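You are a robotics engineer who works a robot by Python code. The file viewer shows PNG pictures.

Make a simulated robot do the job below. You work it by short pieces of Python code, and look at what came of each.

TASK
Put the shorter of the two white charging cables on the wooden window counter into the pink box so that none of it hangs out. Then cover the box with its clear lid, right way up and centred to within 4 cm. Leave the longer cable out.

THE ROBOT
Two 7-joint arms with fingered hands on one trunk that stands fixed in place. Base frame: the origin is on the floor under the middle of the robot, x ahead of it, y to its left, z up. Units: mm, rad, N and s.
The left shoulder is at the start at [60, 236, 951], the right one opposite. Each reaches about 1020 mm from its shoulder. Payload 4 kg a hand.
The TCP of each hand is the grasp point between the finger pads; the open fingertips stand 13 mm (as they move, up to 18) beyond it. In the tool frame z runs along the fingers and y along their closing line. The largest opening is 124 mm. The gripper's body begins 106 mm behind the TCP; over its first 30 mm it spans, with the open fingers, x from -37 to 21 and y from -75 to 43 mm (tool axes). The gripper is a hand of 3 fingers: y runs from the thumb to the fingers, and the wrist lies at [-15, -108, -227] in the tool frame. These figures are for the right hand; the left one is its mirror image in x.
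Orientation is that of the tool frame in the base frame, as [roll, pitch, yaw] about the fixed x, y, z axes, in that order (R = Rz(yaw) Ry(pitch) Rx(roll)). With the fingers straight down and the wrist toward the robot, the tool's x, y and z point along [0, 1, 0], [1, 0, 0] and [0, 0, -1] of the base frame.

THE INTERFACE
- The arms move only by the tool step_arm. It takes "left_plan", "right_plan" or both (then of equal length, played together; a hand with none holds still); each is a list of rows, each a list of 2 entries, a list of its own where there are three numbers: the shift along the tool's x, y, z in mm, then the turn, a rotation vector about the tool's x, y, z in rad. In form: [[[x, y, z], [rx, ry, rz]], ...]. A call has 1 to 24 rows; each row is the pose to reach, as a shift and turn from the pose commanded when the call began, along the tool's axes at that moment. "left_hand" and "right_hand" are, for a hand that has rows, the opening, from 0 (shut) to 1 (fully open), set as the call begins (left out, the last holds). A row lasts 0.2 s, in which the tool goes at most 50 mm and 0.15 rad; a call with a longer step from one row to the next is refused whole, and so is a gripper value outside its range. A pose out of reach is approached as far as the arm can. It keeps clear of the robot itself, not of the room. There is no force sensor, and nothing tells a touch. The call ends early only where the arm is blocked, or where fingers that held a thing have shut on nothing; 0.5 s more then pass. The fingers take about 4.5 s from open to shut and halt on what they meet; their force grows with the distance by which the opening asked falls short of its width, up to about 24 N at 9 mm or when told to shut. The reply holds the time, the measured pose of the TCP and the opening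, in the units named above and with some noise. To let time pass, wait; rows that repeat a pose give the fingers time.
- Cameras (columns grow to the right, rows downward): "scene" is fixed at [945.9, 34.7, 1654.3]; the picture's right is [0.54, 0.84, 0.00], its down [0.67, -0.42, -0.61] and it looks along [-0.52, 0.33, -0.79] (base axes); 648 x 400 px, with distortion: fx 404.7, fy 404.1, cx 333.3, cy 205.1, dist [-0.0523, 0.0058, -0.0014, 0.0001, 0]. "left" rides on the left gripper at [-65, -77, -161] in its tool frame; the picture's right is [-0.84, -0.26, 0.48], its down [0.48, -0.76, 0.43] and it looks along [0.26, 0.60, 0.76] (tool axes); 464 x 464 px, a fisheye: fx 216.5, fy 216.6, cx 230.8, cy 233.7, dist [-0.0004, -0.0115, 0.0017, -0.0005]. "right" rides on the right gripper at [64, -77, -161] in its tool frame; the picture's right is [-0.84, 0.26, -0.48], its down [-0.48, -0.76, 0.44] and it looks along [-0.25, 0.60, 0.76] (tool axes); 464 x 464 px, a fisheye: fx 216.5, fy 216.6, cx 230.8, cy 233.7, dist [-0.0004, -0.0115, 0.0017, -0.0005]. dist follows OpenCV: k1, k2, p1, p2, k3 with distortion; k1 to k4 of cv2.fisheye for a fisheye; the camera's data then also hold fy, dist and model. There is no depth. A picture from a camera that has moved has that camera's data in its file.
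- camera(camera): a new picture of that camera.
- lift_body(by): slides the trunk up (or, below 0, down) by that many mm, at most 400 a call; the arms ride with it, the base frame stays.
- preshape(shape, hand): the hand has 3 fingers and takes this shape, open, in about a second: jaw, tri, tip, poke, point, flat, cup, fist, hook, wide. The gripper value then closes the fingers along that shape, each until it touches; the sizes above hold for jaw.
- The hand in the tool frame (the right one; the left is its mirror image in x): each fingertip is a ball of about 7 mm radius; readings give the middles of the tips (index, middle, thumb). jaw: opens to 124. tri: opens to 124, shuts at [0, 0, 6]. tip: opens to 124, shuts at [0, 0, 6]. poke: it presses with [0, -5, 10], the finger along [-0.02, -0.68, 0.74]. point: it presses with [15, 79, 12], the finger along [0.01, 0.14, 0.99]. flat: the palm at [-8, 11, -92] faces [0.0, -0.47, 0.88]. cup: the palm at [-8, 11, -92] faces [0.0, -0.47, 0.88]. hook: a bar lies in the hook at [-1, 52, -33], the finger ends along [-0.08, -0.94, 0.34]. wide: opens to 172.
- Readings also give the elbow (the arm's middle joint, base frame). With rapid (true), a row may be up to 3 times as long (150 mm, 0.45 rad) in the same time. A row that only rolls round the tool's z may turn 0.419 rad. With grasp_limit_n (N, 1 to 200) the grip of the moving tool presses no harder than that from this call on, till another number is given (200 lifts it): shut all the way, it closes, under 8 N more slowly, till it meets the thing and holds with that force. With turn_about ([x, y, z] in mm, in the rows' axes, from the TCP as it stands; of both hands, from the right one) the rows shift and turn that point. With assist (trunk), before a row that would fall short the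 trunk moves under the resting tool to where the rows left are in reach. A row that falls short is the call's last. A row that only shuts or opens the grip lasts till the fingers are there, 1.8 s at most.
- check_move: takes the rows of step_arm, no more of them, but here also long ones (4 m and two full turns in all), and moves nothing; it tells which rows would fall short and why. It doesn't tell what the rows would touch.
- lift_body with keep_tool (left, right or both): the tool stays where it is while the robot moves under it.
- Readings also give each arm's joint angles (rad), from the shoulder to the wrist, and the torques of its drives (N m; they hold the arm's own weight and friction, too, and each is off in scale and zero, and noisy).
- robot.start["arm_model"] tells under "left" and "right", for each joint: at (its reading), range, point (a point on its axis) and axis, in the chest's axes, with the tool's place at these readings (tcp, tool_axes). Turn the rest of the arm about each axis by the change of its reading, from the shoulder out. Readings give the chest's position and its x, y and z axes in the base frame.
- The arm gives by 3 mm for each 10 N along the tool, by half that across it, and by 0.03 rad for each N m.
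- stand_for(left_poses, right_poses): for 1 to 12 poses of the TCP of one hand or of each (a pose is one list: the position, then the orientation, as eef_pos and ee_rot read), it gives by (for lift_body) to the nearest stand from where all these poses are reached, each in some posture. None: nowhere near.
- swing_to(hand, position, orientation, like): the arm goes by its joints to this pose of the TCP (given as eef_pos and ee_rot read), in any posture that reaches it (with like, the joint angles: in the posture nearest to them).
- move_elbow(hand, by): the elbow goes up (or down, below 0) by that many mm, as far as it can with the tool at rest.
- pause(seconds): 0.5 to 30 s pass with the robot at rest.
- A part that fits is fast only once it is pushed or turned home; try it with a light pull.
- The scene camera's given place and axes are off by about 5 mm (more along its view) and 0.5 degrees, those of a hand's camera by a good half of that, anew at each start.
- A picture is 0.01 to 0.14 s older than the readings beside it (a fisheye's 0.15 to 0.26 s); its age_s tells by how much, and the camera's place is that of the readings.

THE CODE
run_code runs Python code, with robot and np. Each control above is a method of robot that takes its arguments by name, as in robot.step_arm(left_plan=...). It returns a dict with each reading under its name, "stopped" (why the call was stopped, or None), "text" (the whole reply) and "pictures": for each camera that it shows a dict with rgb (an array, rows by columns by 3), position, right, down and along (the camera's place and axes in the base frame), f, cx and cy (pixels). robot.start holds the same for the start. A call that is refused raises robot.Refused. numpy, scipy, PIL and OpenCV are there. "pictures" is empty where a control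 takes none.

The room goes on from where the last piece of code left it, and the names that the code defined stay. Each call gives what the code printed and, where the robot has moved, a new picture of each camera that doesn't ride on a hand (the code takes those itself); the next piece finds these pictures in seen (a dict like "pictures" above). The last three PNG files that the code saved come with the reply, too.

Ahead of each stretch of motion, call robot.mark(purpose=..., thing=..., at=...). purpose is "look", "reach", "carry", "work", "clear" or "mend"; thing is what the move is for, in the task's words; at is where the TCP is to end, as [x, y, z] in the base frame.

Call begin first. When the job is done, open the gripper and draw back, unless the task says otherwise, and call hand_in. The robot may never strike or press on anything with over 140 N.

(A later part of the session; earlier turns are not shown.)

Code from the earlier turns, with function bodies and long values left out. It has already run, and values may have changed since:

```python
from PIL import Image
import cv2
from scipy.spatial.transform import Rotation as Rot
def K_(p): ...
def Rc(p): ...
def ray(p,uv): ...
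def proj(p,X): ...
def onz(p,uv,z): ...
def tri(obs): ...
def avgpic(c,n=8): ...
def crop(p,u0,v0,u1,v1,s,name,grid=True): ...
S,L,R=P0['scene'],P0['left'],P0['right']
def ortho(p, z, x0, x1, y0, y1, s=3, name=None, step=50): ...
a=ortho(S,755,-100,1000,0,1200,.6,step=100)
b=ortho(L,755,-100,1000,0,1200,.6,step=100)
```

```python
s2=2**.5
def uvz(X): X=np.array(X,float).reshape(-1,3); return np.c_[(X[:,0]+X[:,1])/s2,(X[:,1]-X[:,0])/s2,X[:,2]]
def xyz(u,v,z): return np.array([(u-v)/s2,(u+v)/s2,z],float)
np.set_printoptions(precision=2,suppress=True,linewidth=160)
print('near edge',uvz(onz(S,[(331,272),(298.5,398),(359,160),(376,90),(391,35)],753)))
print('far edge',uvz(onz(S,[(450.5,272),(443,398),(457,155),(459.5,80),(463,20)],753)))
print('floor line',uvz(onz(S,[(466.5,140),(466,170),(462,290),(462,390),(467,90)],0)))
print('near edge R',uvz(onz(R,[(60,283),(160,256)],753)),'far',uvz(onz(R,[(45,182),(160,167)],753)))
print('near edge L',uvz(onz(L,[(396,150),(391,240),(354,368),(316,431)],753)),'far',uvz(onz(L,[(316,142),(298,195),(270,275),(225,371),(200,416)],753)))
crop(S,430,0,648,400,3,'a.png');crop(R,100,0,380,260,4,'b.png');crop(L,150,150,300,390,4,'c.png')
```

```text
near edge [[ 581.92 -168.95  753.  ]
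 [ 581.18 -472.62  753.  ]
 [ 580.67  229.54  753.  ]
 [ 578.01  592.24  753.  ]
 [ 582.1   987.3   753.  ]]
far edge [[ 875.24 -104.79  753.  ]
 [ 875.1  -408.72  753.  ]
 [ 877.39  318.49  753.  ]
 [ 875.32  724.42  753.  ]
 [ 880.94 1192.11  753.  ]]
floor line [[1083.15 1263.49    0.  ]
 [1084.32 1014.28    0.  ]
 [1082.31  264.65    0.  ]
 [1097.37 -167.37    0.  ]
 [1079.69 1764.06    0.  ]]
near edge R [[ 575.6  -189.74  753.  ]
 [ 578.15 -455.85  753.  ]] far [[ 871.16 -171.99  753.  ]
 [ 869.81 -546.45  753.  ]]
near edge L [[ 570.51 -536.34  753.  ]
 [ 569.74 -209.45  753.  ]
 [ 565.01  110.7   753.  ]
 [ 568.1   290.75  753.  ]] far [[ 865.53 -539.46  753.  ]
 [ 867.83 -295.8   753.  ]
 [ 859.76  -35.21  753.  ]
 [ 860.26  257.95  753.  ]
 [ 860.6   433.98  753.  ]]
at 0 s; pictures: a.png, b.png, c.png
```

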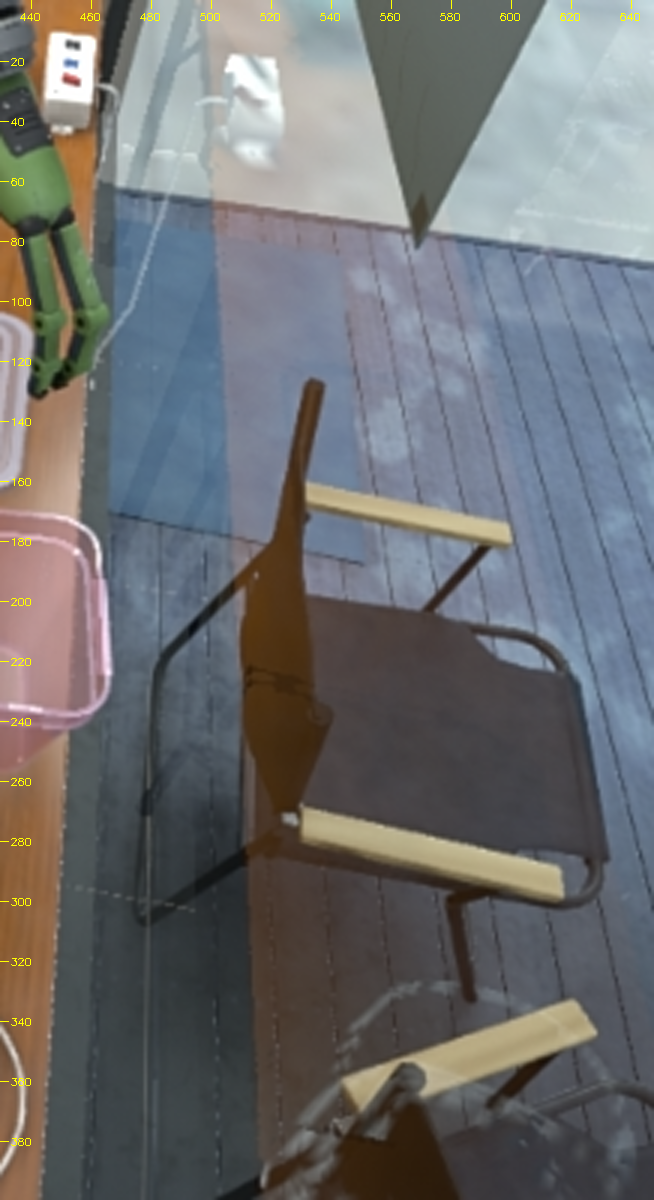

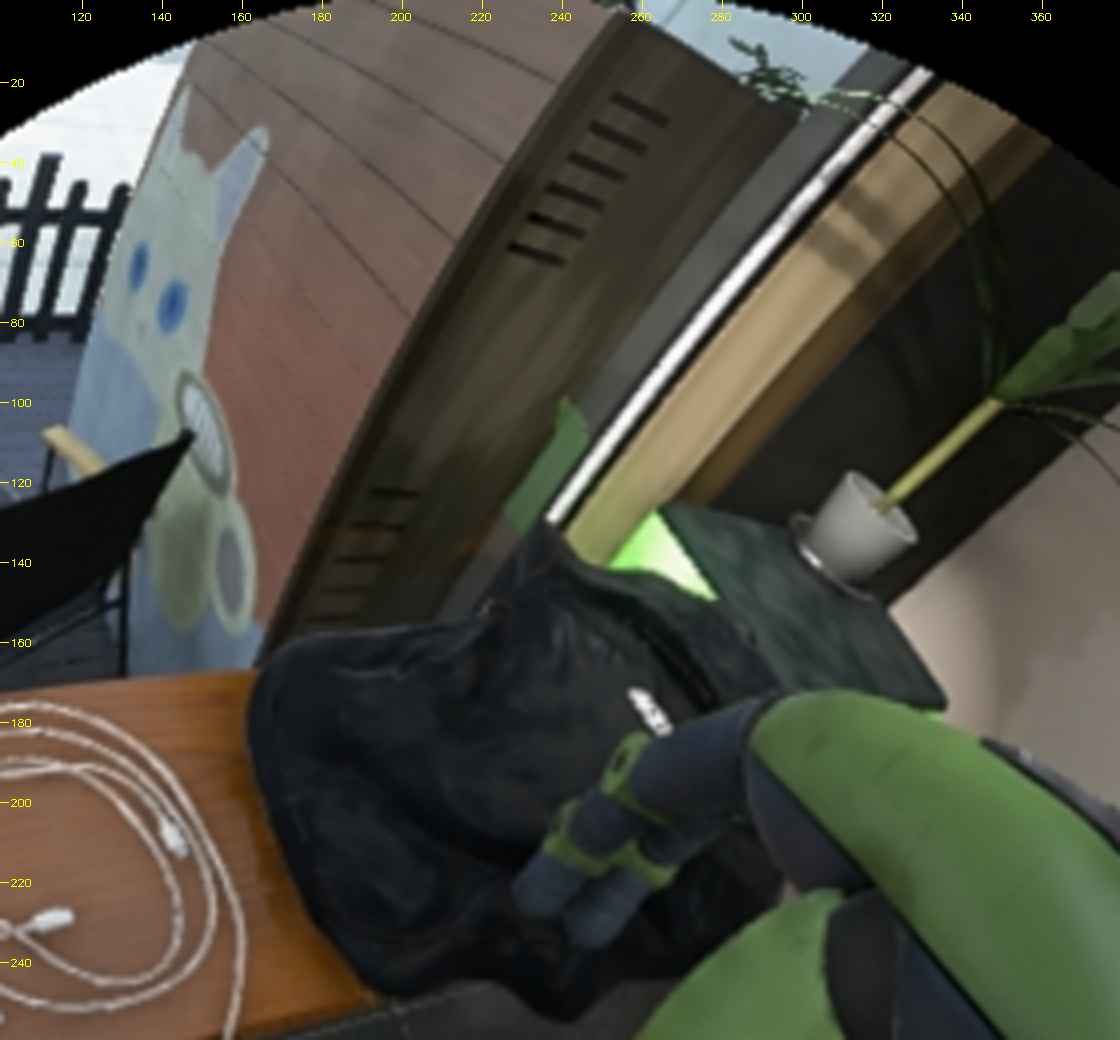

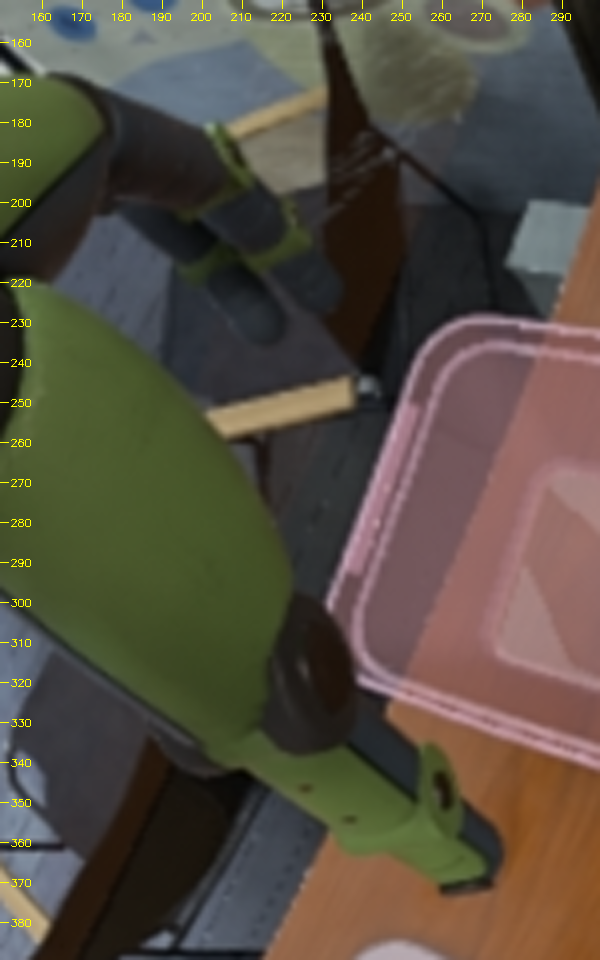

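```python
print('mirror edge',uvz(onz(S,[(500,60),(505,150),(511,260),(516,390)],753)))
print('floor line',uvz(onz(S,[(478,340),(478,390)],0)))
AM=robot.start['arm_model']
st=robot.camera(camera='scene')
def fk(q,side='left',chest=(1.7,.5,950.8)):
    m=AM[side];T=np.eye(4);pts=[];axs=[]
    for i in range(7):
        a=np.array(m['axis'][i]);a=a/np.linalg.norm(a);p=np.array(m['point'][i])
        pts.append(T[:3,:3]@p+T[:3,3]);axs.append(T[:3,:3]@a)
        Rr=Rot.from_rotvec(a*(q[i]-m['at'][i])).as_matrix();M=np.eye(4);M[:3,:3]=Rr;M[:3,3]=p-Rr@p;T=T@M
    c=np.array(chest)
    return T[:3,:3]@np.array(m['tcp'])+T[:3,3]+c,T[:3,:3]@np.array(m['tool_axes']).T,np.array(pts)+c,np.array(axs)
def ik(p,Rm,q0,side='left',chest=(1.7,.5,950.8),it=100):
    q=np.array(q0,float);rg=np.array(AM[side]['range'])
    for k in range(it):
        t,Rt,pts,axs=fk(q,side,chest)
        e=np.r_[(p-t)/300,Rot.from_matrix(Rm@Rt.T).as_rotvec()]
        if np.linalg.norm(e)<1e-4:break
        J=np.vstack([np.cross(axs,t-pts).T/300,axs.T])
        dq=J.T@np.linalg.solve(J@J.T+1e-3*np.eye(6),e);dq*=min(1,.3/np.abs(dq).max())
        q=np.clip(q+dq,rg[:,0]+.03,rg[:,1]-.03)
    return q,np.linalg.norm(e)
def Rz(a): return Rot.from_euler('z',a,degrees=True).as_matrix()
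def Rx(a): return Rot.from_euler('x',a,degrees=True).as_matrix()
def Ry(a): return Rot.from_euler('y',a,degrees=True).as_matrix()
RD=np.array([[0,1,0],[1,0,0],[0,0,-1.]]).T
def down(az,tilt=0): return Rz(az)@RD@Rx(-tilt)   # tool y heading az; tilt>0: fingers point forward
def eul(Rm): return Rot.from_matrix(Rm).as_euler('xyz').tolist()
def pose(r,side='left'): return np.array(r[side+'_eef_pos']),Rot.from_euler('xyz',r[side+'_ee_rot']).as_matrix()
q0=np.array(st['left_joint angles'])
print(fk(q0)[:2],pose(st))
for p,Rm in [((810,324,770),down(45)),((810,324,1170),down(45)),((523,503,1170),down(45)),((523,503,850),down(45)),((710,250,770),down(0))]:
    q,e=ik(np.array(p,float),Rm,q0);print(p,q,round(e,4),fk(q)[2][[3,5]].ravel())
print(down(0,30))
```

```text
mirror edge [[1031.84  900.29  753.  ]
 [1027.87  375.68  753.  ]
 [1027.54  -36.59  753.  ]
 [1026.49 -361.52  753.  ]]
floor line [[1155.6    46.88    0.  ]
 [1158.55 -154.81    0.  ]]
Traceback (most recent call last):
  File "code7", line 31, in <module>
    q0=np.array(st['left_joint angles'])
                ~~^^^^^^^^^^^^^^^^^^^^^
KeyError: 'left_joint angles'
at 0 s; pictures: none, as the robot has not moved
```

```python
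print(st.keys())
st=robot.start
q0=np.array(st['left_joint angles'])
print(fk(q0)[:2],pose(st))
for p,Rm in [((810,324,770),down(45)),((810,324,1170),down(45)),((523,503,1170),down(45)),((523,503,850),down(45)),((710,250,770),down(0))]:
    q,e=ik(np.array(p,float),Rm,q0);print(p,q,round(e,4),fk(q)[2][[3,5]].ravel())
print(down(0,30))
crop(S,345,308,425,362,14,'a.png');crop(S,385,325,445,400,13,'b.png')
```

```text
dict_keys(['stopped', 'text', 'taken', 'pictures'])
(array([ 480.96,  535.24, 1129.93]), array([[-0.,  1.,  0.],
       [ 1.,  0.,  0.],
       [ 0.,  0., -1.]])) (array([ 480.9,  538. , 1126.8]), array([[ 0.,  1., -0.],
       [ 1., -0., -0.],
       [-0., -0., -1.]]))
(810, 324, 770) [-0.03  0.88 -0.08  1.28 -1.13  0.77  1.47] 0.0 [ 392.1   303.66 1163.48  723.27  258.63  996.68]
(810, 324, 1170) [-0.19  0.98  0.26  0.06 -1.08  1.63  0.64] 0.0904 [ 403.18  229.17 1156.77  699.64  254.79 1382.55]
(523, 503, 1170) [ 0.42 -0.06  0.29  1.5  -0.73  1.14  0.7 ] 0.0 [  76.01  366.57 1328.35  436.29  437.63 1396.7 ]
(523, 503, 850) [ 0.61  0.13  0.26  2.12 -1.45  0.53  1.52] 0.0 [ 139.76  409.34 1302.08  436.26  437.63 1076.68]
(710, 250, 770) [-0.21  0.64 -0.31  1.78 -0.94  0.13  0.81] 0.0 [ 324.93  294.82 1244.91  602.46  265.09  996.69]
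[[ 0.    0.87  0.5 ]
 [ 1.    0.    0.  ]
 [ 0.    0.5  -0.87]]
at 0 s; pictures: a.png, b.png
```

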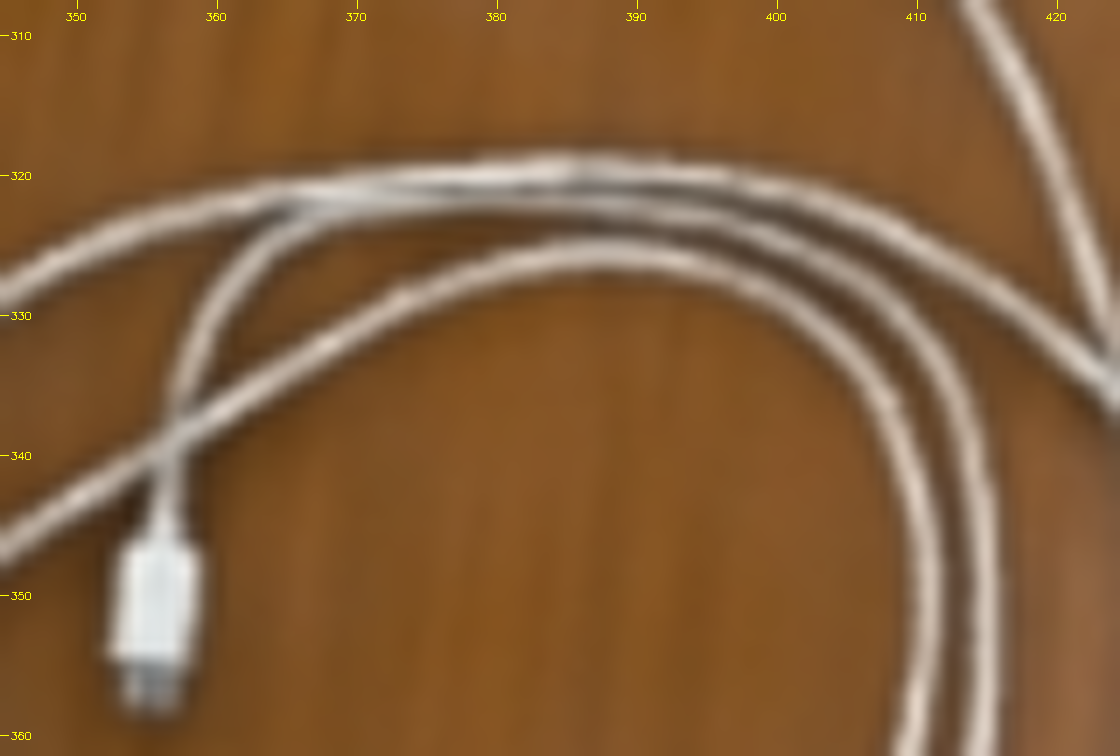

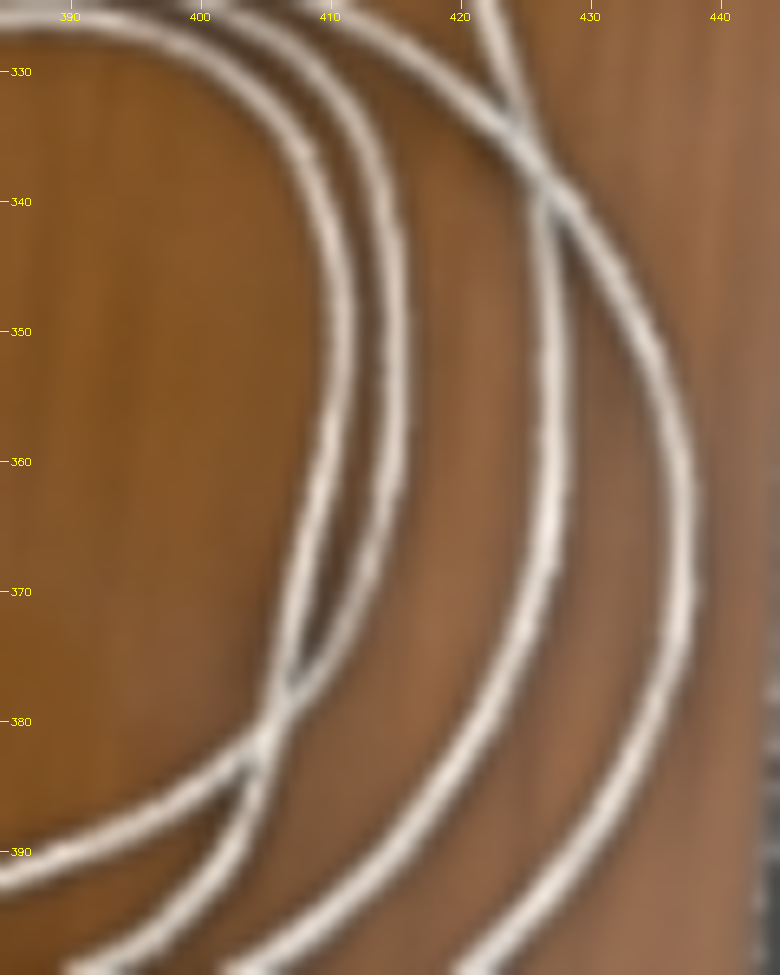

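```python
from scipy.spatial.transform import Slerp
from scipy.interpolate import PchipInterpolator
CMD={'left':(np.array([481.,538,1127]),RD.copy())}
LAST={'r':robot.start}
def path(wps,side='left',v=40,w=.12,nmin=1,start=None):
    W=[start or CMD[side]]+[(np.array(p,float),Rm) for p,Rm in wps]
    d=[max(np.linalg.norm(b[0]-a[0])/v,Rot.from_matrix(a[1].T@b[1]).magnitude()/w,1e-3) for a,b in zip(W,W[1:])]
    t=np.r_[0,np.cumsum(d)]
    f=PchipInterpolator(t,np.array([a[0] for a in W]));sl=Slerp(t,Rot.from_matrix([a[1] for a in W]))
    tt=np.linspace(0,t[-1],600);pp=f(tt);rr=sl(tt)
    c=np.r_[0,np.cumsum(np.maximum(np.linalg.norm(np.diff(pp,axis=0),axis=1)/v,(rr[:-1].inv()*rr[1:]).magnitude()/w)+1e-9)]
    n=max(nmin,1)
    while True:
        k=np.arange(n);sp=np.minimum(1,np.minimum(k+1,n-k)/2.5)
        if sp.sum()>=c[-1]:break
        n+=1
    ts=np.clip(np.interp(np.cumsum(sp)/sp.sum()*c[-1],c,tt),0,t[-1])
    return [(f(x),sl(x).as_matrix()) for x in ts]
def rows(ps,side='left'):
    p0,R0=CMD[side]
    return [[(R0.T@(p-p0)).tolist(),Rot.from_matrix(R0.T@Rm).as_rotvec().tolist()] for p,Rm in ps]
def show(r,side='left'):
    p,Rm=pose(r,side);c=CMD[side]
    print('t',r['clock'],'stop',r['stopped'],'pos',p,'err',p-c[0],'rot err',Rot.from_matrix(c[1].T@Rm).as_rotvec()*57.3,'w',r[side+'_grip_width'])
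    print('  tips',r[side+'_fingertips'],'q',r[side+'_joint angles'],'tau',r[side+'_joint torques'],'elbow',r[side+'_elbow'],'chest',r['chest position'])
def run(ps,hand=None,side='left',**kw):
    nch=int(np.ceil(len(ps)/24));sz=int(np.ceil(len(ps)/nch))
    for i in range(0,len(ps),sz):
        ch=ps[i:i+sz];a={side+'_plan':rows(ch,side)}
        if hand is not None:a[side+'_hand']=hand
        r=robot.step_arm(**a,**kw);LAST['r']=r
        CMD[side]=ch[-1]
        if r['stopped']:
            print(r['text']);show(r,side);CMD[side]=pose(r,side);return r
    show(r,side);return r
def go(wps,hand=None,side='left',v=40,w=.12,nmin=1,**kw): return run(path(wps,side,v,w,nmin),hand,side,**kw)
def tips(r=None,side='left'):
    r=r or LAST['r'];p,Rm=pose(r,side);return p+np.array(r[side+'_fingertips'])@Rm.T
tgt=(np.array([808.,322,845]),down(43))
print(robot.check_move(left_plan=rows([tgt]))['text'])
robot.mark(purpose='reach',thing='shorter white charging cable',at=[808,322,768])
r=go([((720,385,985),down(32)),tgt],hand=.3)
print(r['text'])
L1=avgpic('left');S1=avgpic('scene')
crop(L1,0,0,464,464,2,'a.png');ortho(L1,755,640,920,110,420,3.5,'b.png');
```

```text
every row is in reach
left fingertips at the last pose, as now bent (base frame): [[864.0, 361.0, 841.0], [852.0, 374.0, 841.0], [757.0, 273.0, 844.0]]
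t 4.3 stop None pos [809.  320.6 846.6] err [ 1.  -1.4  1.6] rot err [ 0.32 -0.06  0.07] w 37.6
  tips [[-8.1, 25.2, 4.7], [9.1, 25.6, 4.8], [0.3, -26.2, 8.4]] q [-0.108, 0.787, -0.133, 1.248, -0.974, 0.82, 1.29] tau [-9.22, -25.22, 2.29, -9.07, -0.43, -0.24, -0.01] elbow [370.9, 298.6, 1198.3] chest [1.9, 1.2, 951.5]
clock: 4.3
left_eef_pos: [809.0, 320.6, 846.6]
left_ee_rot: [-3.136, 0.001, 2.32]
left_grip_width: 37.6
left_shape: jaw
left_fingertips: [[-8.1, 25.2, 4.7], [9.1, 25.6, 4.8], [0.3, -26.2, 8.4]]
left_joint angles: [-0.108, 0.787, -0.133, 1.248, -0.974, 0.82, 1.29]
left_joint torques: [-9.22, -25.22, 2.29, -9.07, -0.43, -0.24, -0.01]
left_elbow: [370.9, 298.6, 1198.3]
right_eef_pos: [579.3, 30.3, 1107.0]
right_ee_rot: [-3.139, 0.001, 1.571]
right_grip_width: 123.7
right_shape: jaw
right_fingertips: [[8.1, 69.3, 4.8], [-8.2, 69.0, 4.7], [0.5, -69.8, 1.7]]
right_joint angles: [-0.935, 0.396, -0.279, 1.501, -0.642, 1.011, 0.857]
right_joint torques: [-4.61, -14.58, 1.73, -10.06, -0.45, -0.44, 0.12]
right_elbow: [181.1, -219.2, 1330.1]
left joints allow a turn about the tool's z of: [2.094, -1.047]
trunk travel left (down, up): [-314.0, 276.0]
chest position: [1.9, 1.2, 951.5]
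chest axes: [[1.0, 0.0, -0.0023], [0.0, 1.0, -0.0006], [0.0023, 0.0006, 1.0]]
at 4 s; pictures: scene, a.png, b.png
```

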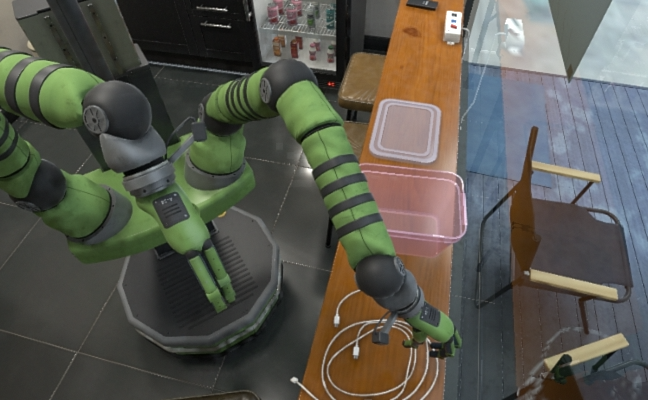

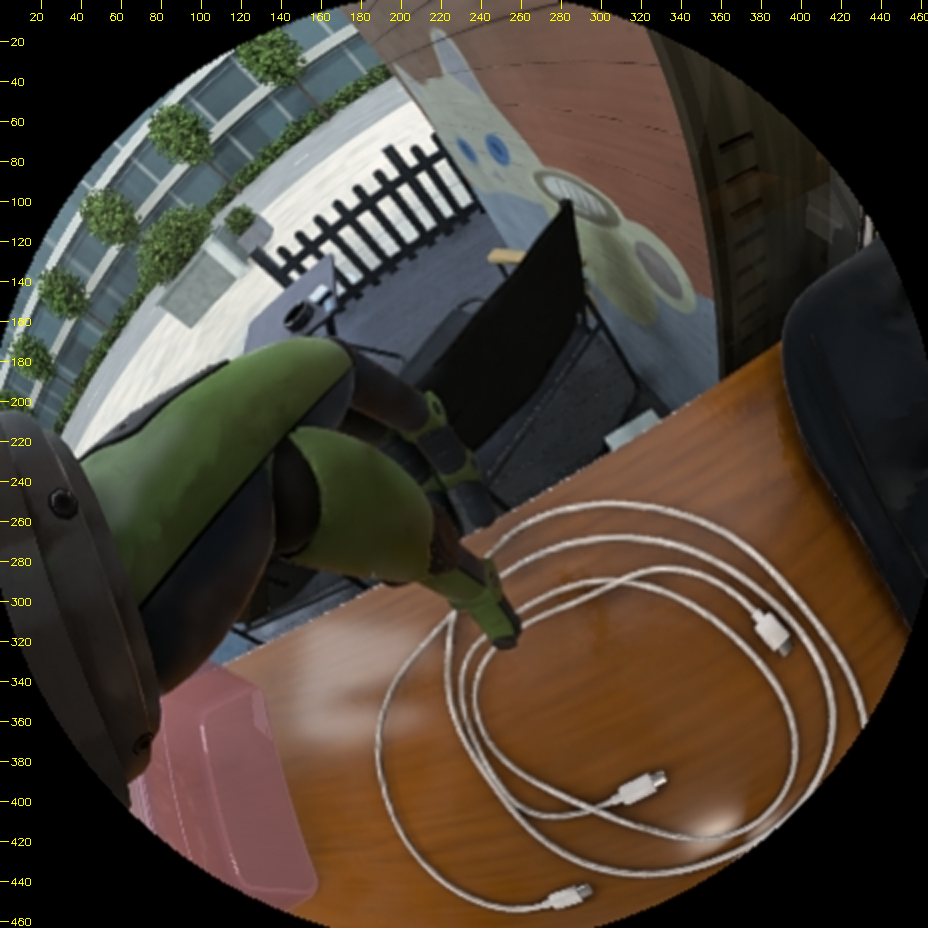

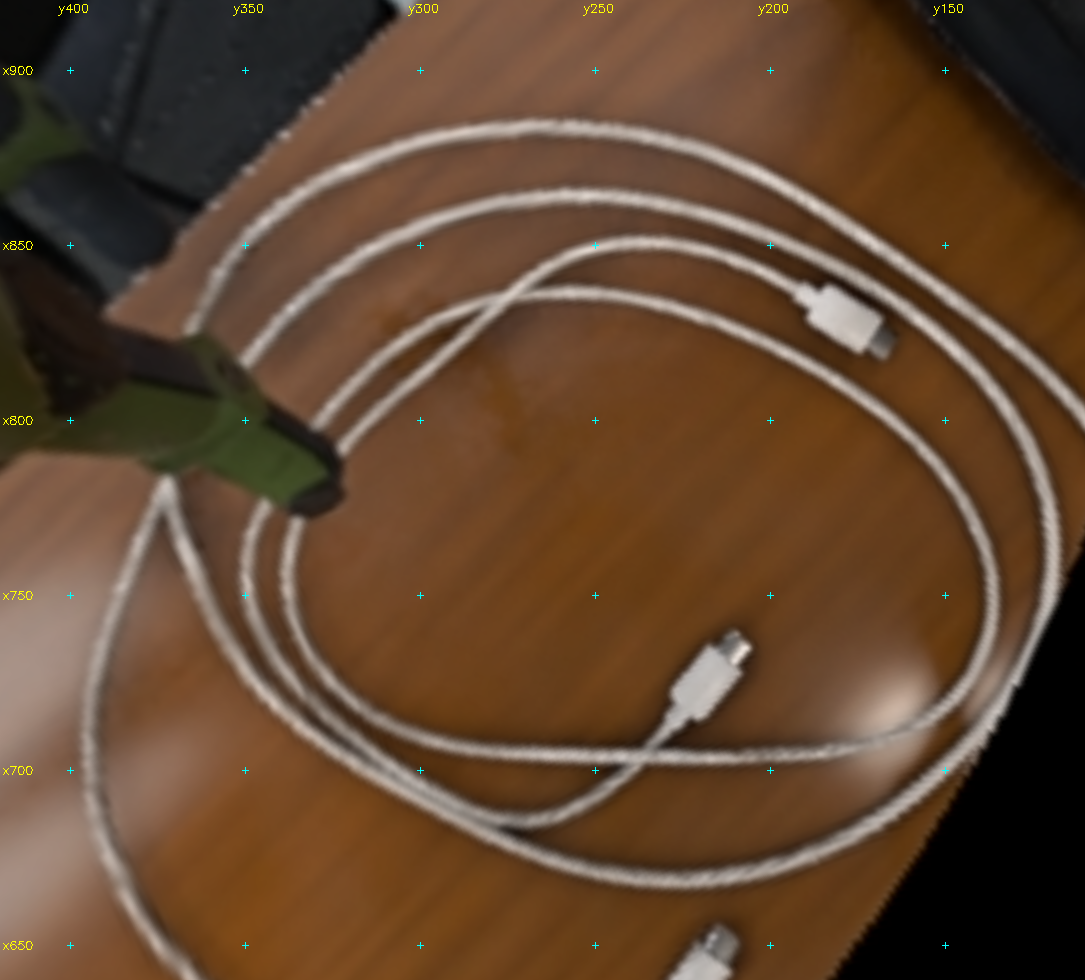

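```python
def overlay(p,X,box,s,name,rad=7):
    u0,v0,u1,v1=box
    crop(p,*box,s,name);im=np.array(Image.open(name))
    for x,uv in zip(np.array(X).reshape(-1,3),proj(p,X)):
        c=(int((uv[0]-u0+.5)*s),int((uv[1]-v0+.5)*s));cv2.circle(im,c,max(1,int(rad*p['f']/np.linalg.norm(x-p['position'])*s)),(255,0,0),1)
    Image.fromarray(im).save(name)
def bright(p,g=.55):
    q=dict(p);q['rgb']=(255*(p['rgb']/255.)**g).astype(np.uint8);return q
overlay(bright(L1),tips(),(190,190,300,340),7,'a.png');overlay(bright(S1),tips(),(390,300,470,375),11,'b.png')
crop(L1,215,335,345,440,8,'c.png')
print(tri([(L,(364.6,194.3)),(L1,(298,403.5))]))
print(tri([(L,(330.3,173.5)),(L1,(308,290))]))
print(tri([(L,(312.7,197)),(L1,(226,306))]))
print(tri([(L,(381.5,208.5)),(L1,(282.5,447.5))]))
print(tri([(L,(364.6,187.5)),(L1,(318,394))]))
```

```text
(array([705.38, 234.8 , 753.4 ]), [0.2, 0.2])
(array([834.73, 276.44, 751.89]), [0.9, 0.9])
(array([782.73, 370.9 , 759.79]), [0.9, 0.9])
(array([640.08, 221.66, 753.05]), [0.1, 0.1])
(array([724.93, 219.32, 752.81]), [0.4, 0.4])
at 4 s; pictures: a.png, b.png, c.png
```

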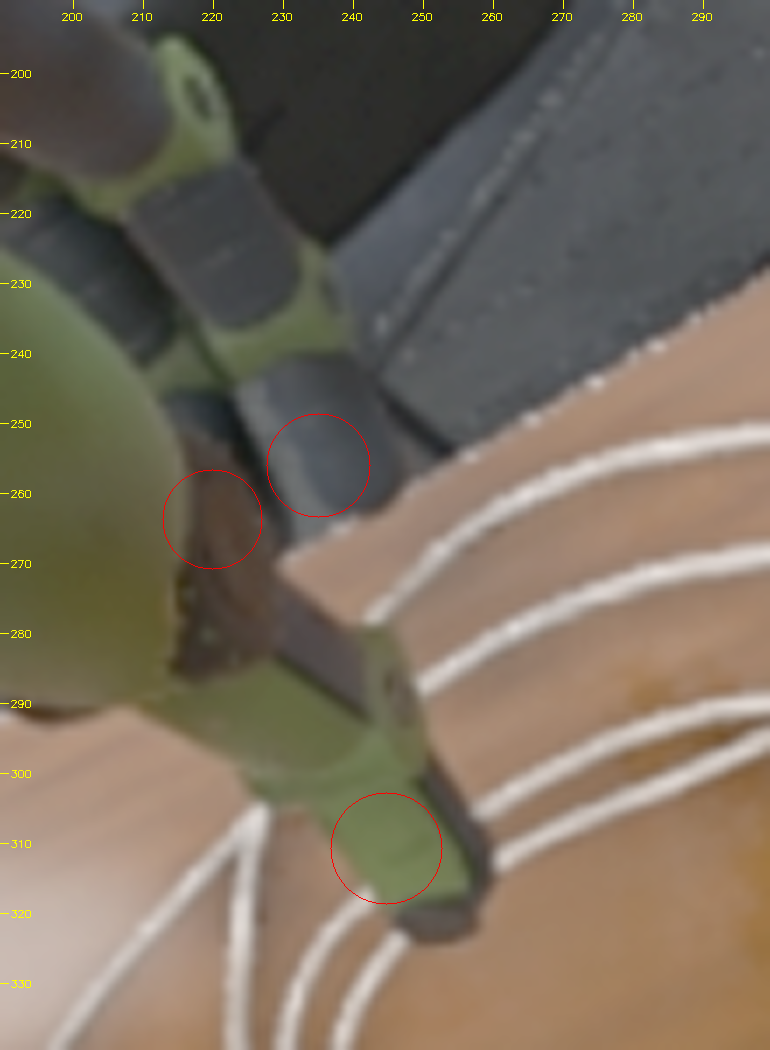

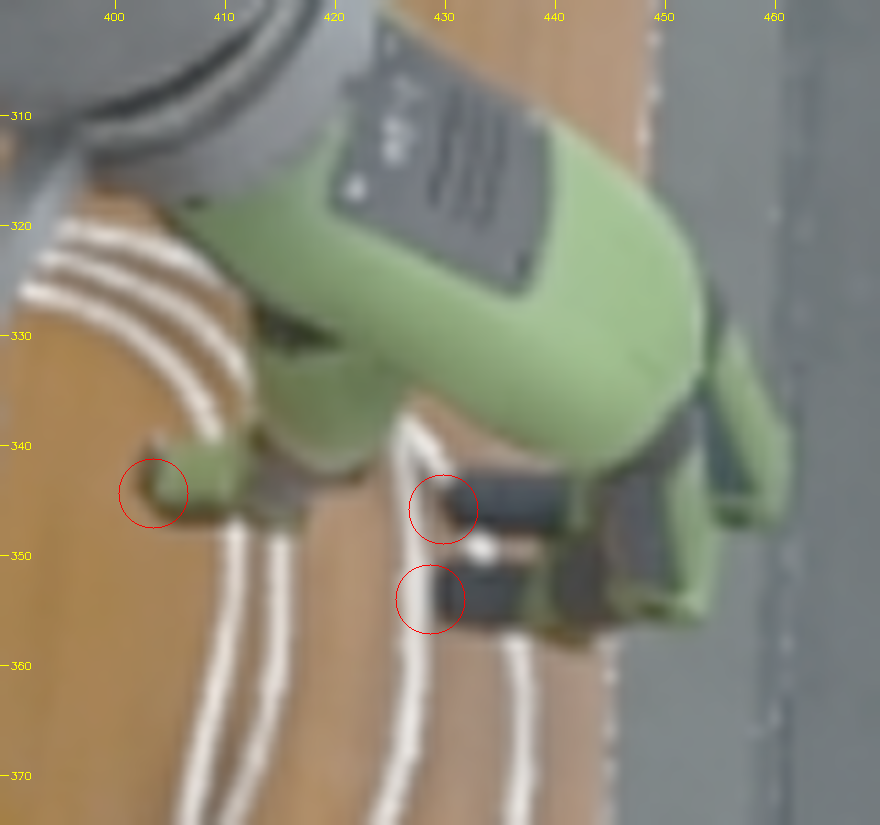

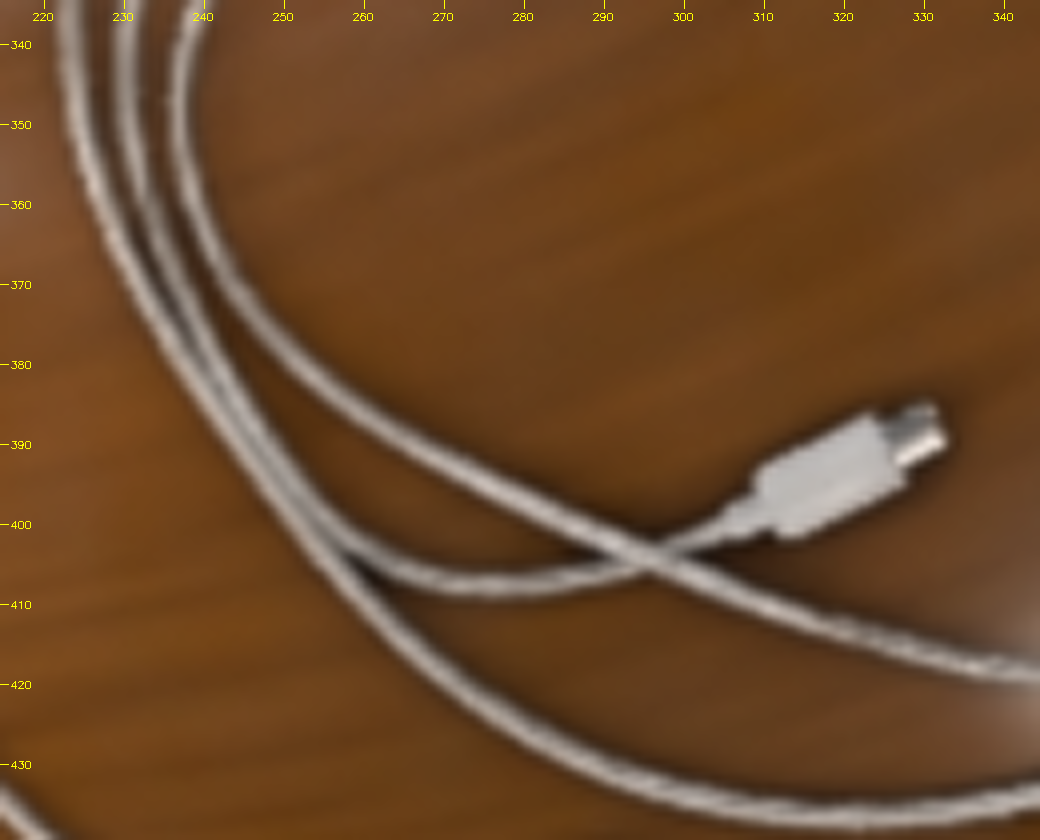

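```python
def profile(p,z,v,u0,u1):
    us=np.arange(u0,u1,.25);uv=proj(p,[xyz(u,v,z) for u in us]).astype(np.float32)
    b=cv2.remap(p['rgb'][:,:,2].astype(np.float32),uv[:,:1],uv[:,1:],cv2.INTER_CUBIC).ravel()
    from scipy.signal import find_peaks,peak_widths
    k,_=find_peaks(b,prominence=40);w=peak_widths(b,k,.5)
    return [(round(u0+.25*(a+c)/2,1),round(.25*(c-a),1)) for a,c in zip(w[2],w[3])]
for v in range(-330,-400,-10): print(v,profile(L1,752,v,760,860))
g=xyz(794,-345,776);print(g)
r=go([(g,down(45,-6))],hand=.19,v=25)
L2=avgpic('left')
overlay(bright(L2,.7),tips(),(190,215,330,345),7,'a.png')
crop(L2,0,0,464,464,2,'b.png')
print(uvz(tips()))
for v in range(-330,-400,-10): print(v,profile(L2,752,v,760,860))
```

```text
-330 [(np.float64(788.4), np.float64(3.5)), (np.float64(799.2), np.float64(3.3)), (np.float64(826.4), np.float64(4.0)), (np.float64(845.5), np.float64(3.5))]
-340 [(np.float64(789.2), np.float64(3.1)), (np.float64(799.5), np.float64(3.6)), (np.float64(827.2), np.float64(3.6)), (np.float64(849.1), np.float64(4.6))]
-350 [(np.float64(788.8), np.float64(3.3)), (np.float64(799.5), np.float64(3.4)), (np.float64(827.6), np.float64(3.6)), (np.float64(850.8), np.float64(3.8))]
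-360 [(np.float64(787.8), np.float64(3.5)), (np.float64(799.1), np.float64(3.4)), (np.float64(826.8), np.float64(4.5)), (np.float64(851.0), np.float64(3.9))]
-370 [(np.float64(787.2), np.float64(3.6)), (np.float64(797.3), np.float64(3.6)), (np.float64(825.1), np.float64(4.3)), (np.float64(850.1), np.float64(4.3))]
-380 [(np.float64(786.6), np.float64(3.8)), (np.float64(794.4), np.float64(3.4)), (np.float64(822.7), np.float64(3.8)), (np.float64(848.2), np.float64(4.3))]
-390 [(np.float64(788.0), np.float64(6.9)), (np.float64(819.0), np.float64(4.2)), (np.float64(844.5), np.float64(4.5))]
[805.39 317.49 776.  ]
t 5.8 stop None pos [805.5 316.5 777.1] err [ 0.11 -0.99  1.1 ] rot err [0.28 0.01 0.13] w 23.7
  tips [[-8.0, 18.9, 5.1], [8.9, 19.4, 4.7], [-0.6, -19.7, 7.5]] q [-0.035, 0.885, -0.086, 1.206, -0.922, 0.817, 1.285] tau [-9.53, -25.91, 2.56, -8.98, -0.44, -0.25, 0.05] elbow [389.5, 300.8, 1160.6] chest [1.9, 1.3, 952.0]
[[ 811.59 -353.82  769.96]
 [ 812.16 -336.92  770.31]
 [ 772.97 -346.33  771.8 ]]
-330 []
-340 []
-350 [(np.float64(789.1), np.float64(3.1)), (np.float64(800.0), np.float64(3.3))]
-360 [(np.float64(788.5), np.float64(3.0)), (np.float64(799.5), np.float64(3.4))]
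-370 [(np.float64(787.7), np.float64(3.4)), (np.float64(797.5), np.float64(3.3)), (np.float64(825.6), np.float64(3.6)), (np.float64(849.8), np.float64(3.9))]
-380 [(np.float64(787.2), np.float64(3.3)), (np.float64(794.6), np.float64(3.1)), (np.float64(822.4), np.float64(4.4)), (np.float64(847.4), np.float64(3.9))]
-390 [(np.float64(788.5), np.float64(6.8)), (np.float64(818.9), np.float64(3.5)), (np.float64(844.3), np.float64(4.5))]
at 6 s; pictures: scene, a.png, b.png
```

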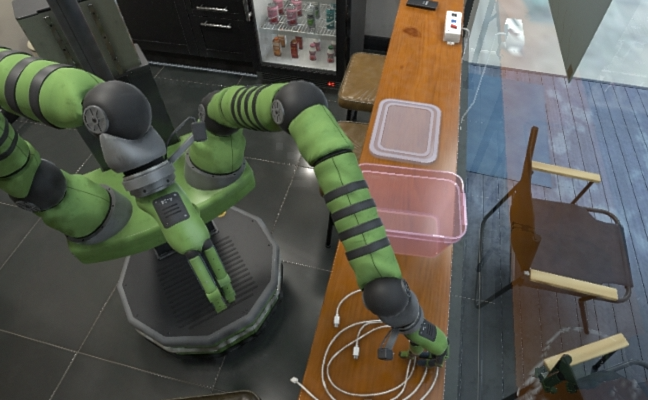

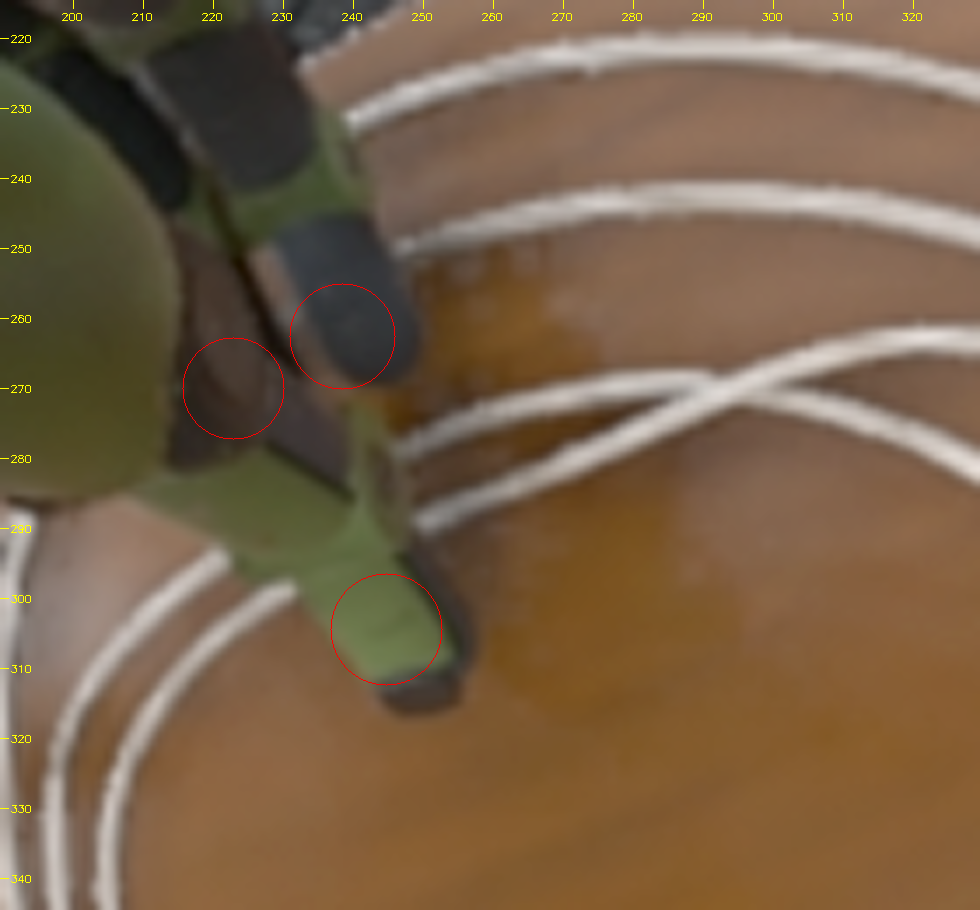

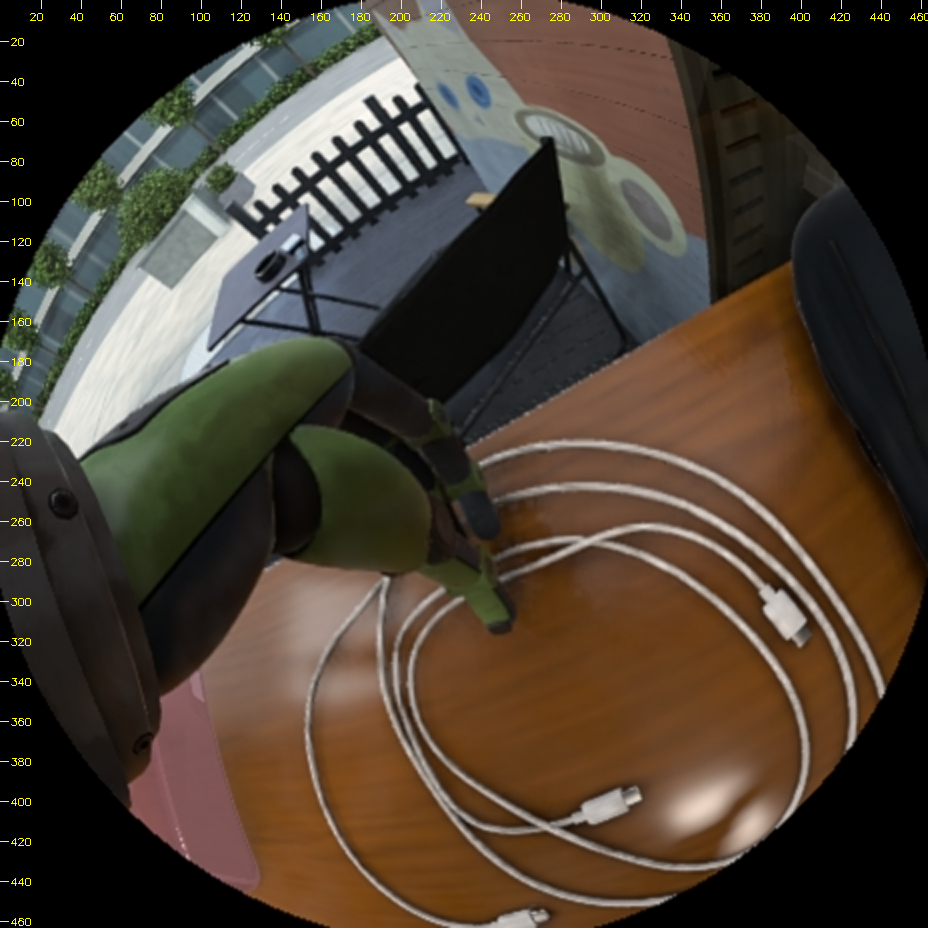

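```python
def tcp_from(p):
    # averaged TCP from averaged camera pose
    return p['position']+Rc(p).T@CAMOFF
p_,R_=pose(LAST['r'])
Rtc=np.array([[-0.84,-0.26,0.48],[0.48,-0.76,0.43],[0.26,0.60,0.76]])
CAMOFF=Rc(L2)@(CMD['left'][0]-L2['position'])
print(tri([(L,(330.3,173.5)),(L1,(308,290)),(L2,(292.5,269.8))]), tri([(L1,(295.5,404)),(L2,(278,412)),(L,(364.6,194.3))]))
r=go([(xyz(795.5,-345,761),down(45,-6))],v=8)
L3=avgpic('left');print('dev',tcp_from(L3)-CMD['left'][0])
overlay(bright(L3,.7),tips(),(190,215,330,345),7,'a.png')
print(uvz(tips()))
```

```text
(array([834.7 , 276.99, 752.55]), [1.5, 0.6, 1.2]) (array([705.23, 235.99, 753.81]), [1.7, 1.7, 0.8])
t 7.1 stop None pos [805.9 316.7 764.5] err [-0.56 -1.85  3.5 ] rot err [0.11 0.   0.01] w 23.5
  tips [[-7.5, 17.9, 4.1], [8.9, 19.4, 4.7], [-0.6, -19.7, 7.5]] q [-0.031, 0.904, -0.094, 1.206, -0.929, 0.796, 1.3] tau [-9.62, -23.64, 2.18, -7.83, -0.22, -0.39, 0.06] elbow [394.1, 303.2, 1154.7] chest [1.7, 1.2, 952.0]
dev [-1.21  0.42  2.48]
[[ 811.16 -353.42  758.52]
 [ 812.59 -337.02  757.76]
 [ 773.41 -346.51  759.14]]
at 7 s; pictures: scene, a.png
```

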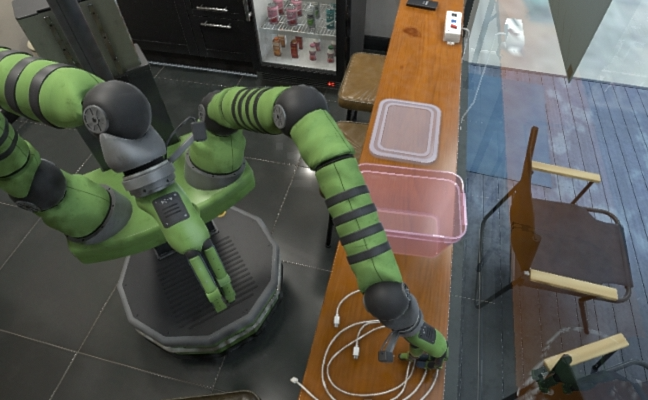

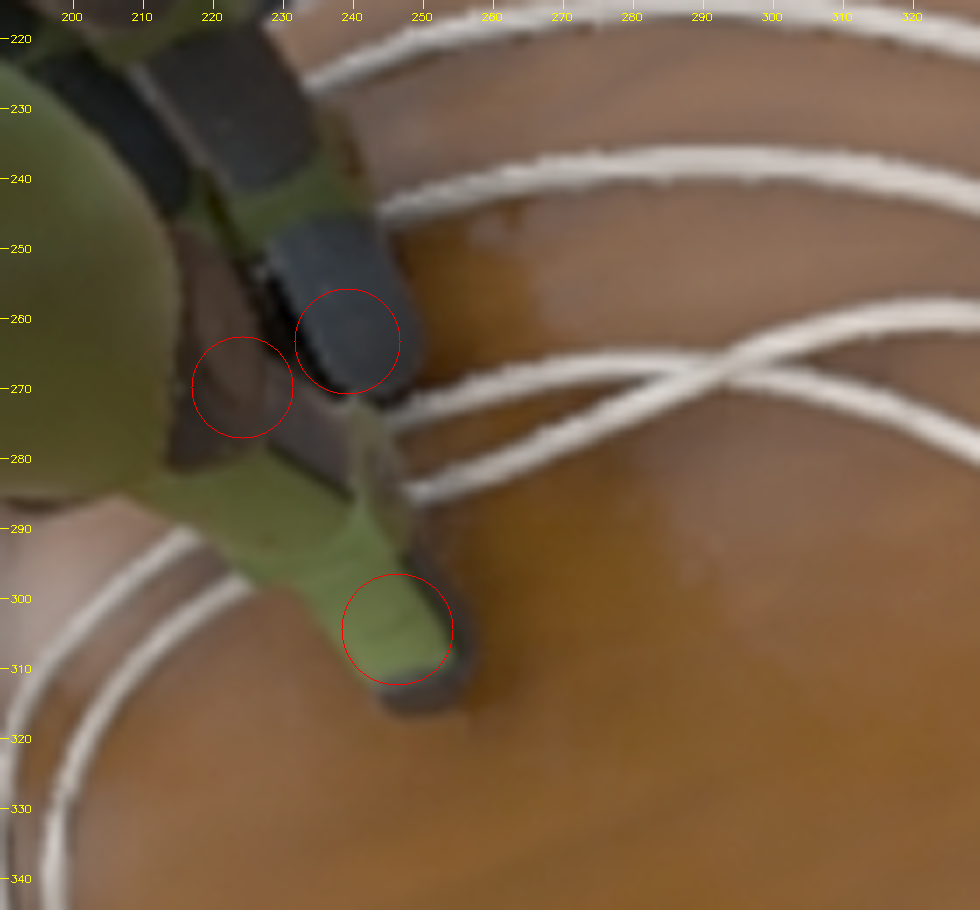

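```python
r=run([CMD['left']],hand=.012)
L4=avgpic('left');print('dev',tcp_from(L4)-CMD['left'][0])
crop(bright(L4,.7),190,215,330,345,7,'a.png')
print(uvz(tips()))
```

```text
t 9.0 stop None pos [806.9 317.1 763.1] err [ 0.44 -1.45  2.1 ] rot err [ 0.05 -0.04  0.13] w 0.0
  tips [[-7.0, -0.3, 5.3], [10.1, 2.0, 5.8], [2.2, -6.5, 7.5]] q [-0.031, 0.904, -0.096, 1.208, -0.93, 0.794, 1.302] tau [-8.35, -24.2, 1.71, -7.6, -0.29, 0.07, -0.07] elbow [398.2, 303.2, 1157.5] chest [1.9, 1.1, 951.9]
dev [-1.02 -0.38  1.39]
[[ 793.92 -353.34  757.87]
 [ 796.19 -336.25  757.11]
 [ 787.54 -344.13  756.32]]
at 9 s; pictures: scene, a.png
```

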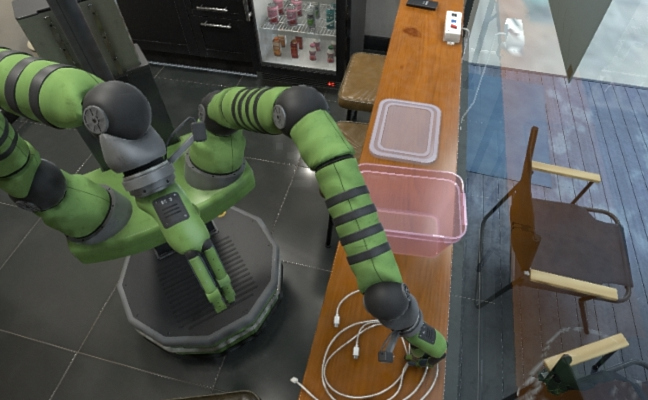

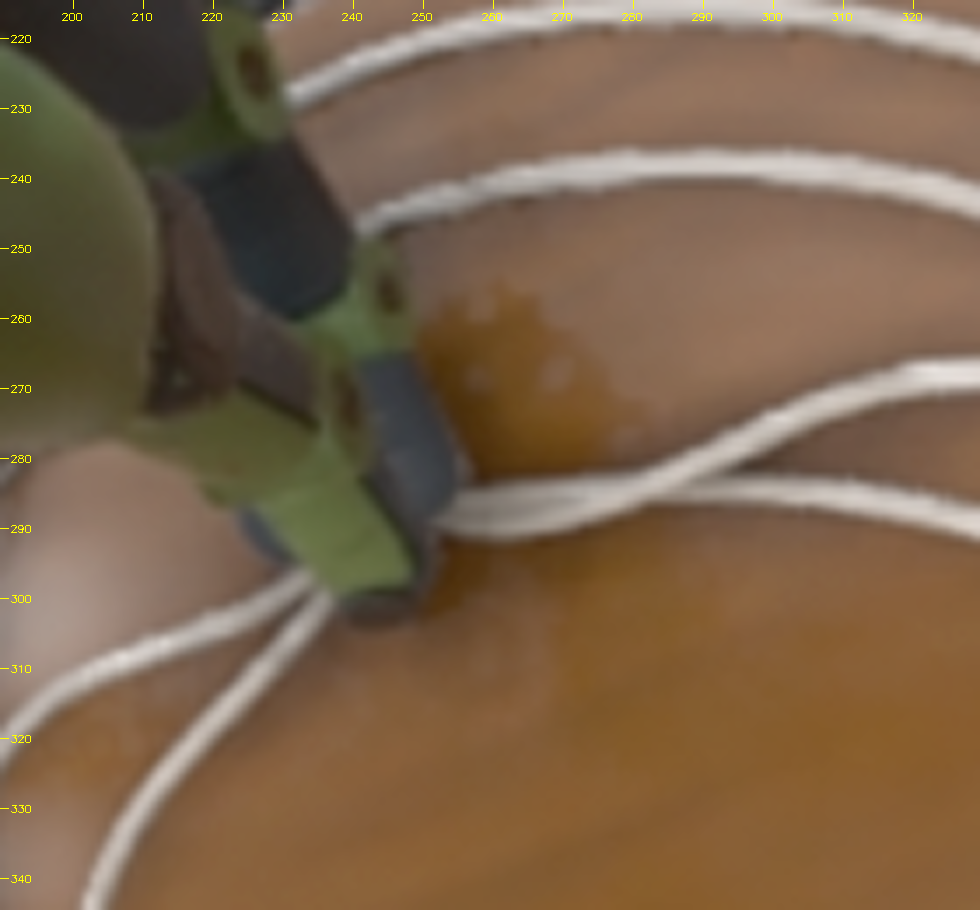

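```python
robot.mark(purpose='carry',thing='shorter white charging cable',at=[520,497,850])
r=go([(xyz(790,-346,815),down(45,-4))],v=14)
L5=avgpic('left',3)
crop(bright(L5,.7),190,215,330,345,7,'a.png');crop(L5,0,0,464,464,2,'b.png')
```

```text
t 10.9 stop None pos [803.5 313.1 816.1] err [ 0.23 -0.86  1.1 ] rot err [ 0.27 -0.   -0.05] w 0.0
  tips [[-8.4, -2.1, 5.2], [10.1, 2.0, 5.8], [2.2, -6.5, 7.5]] q [-0.079, 0.829, -0.105, 1.229, -0.927, 0.843, 1.292] tau [-9.45, -26.07, 2.3, -8.81, -0.46, -0.22, 0.02] elbow [373.1, 298.6, 1186.3] chest [1.9, 1.2, 951.9]
at 11 s; pictures: scene, a.png, b.png
```

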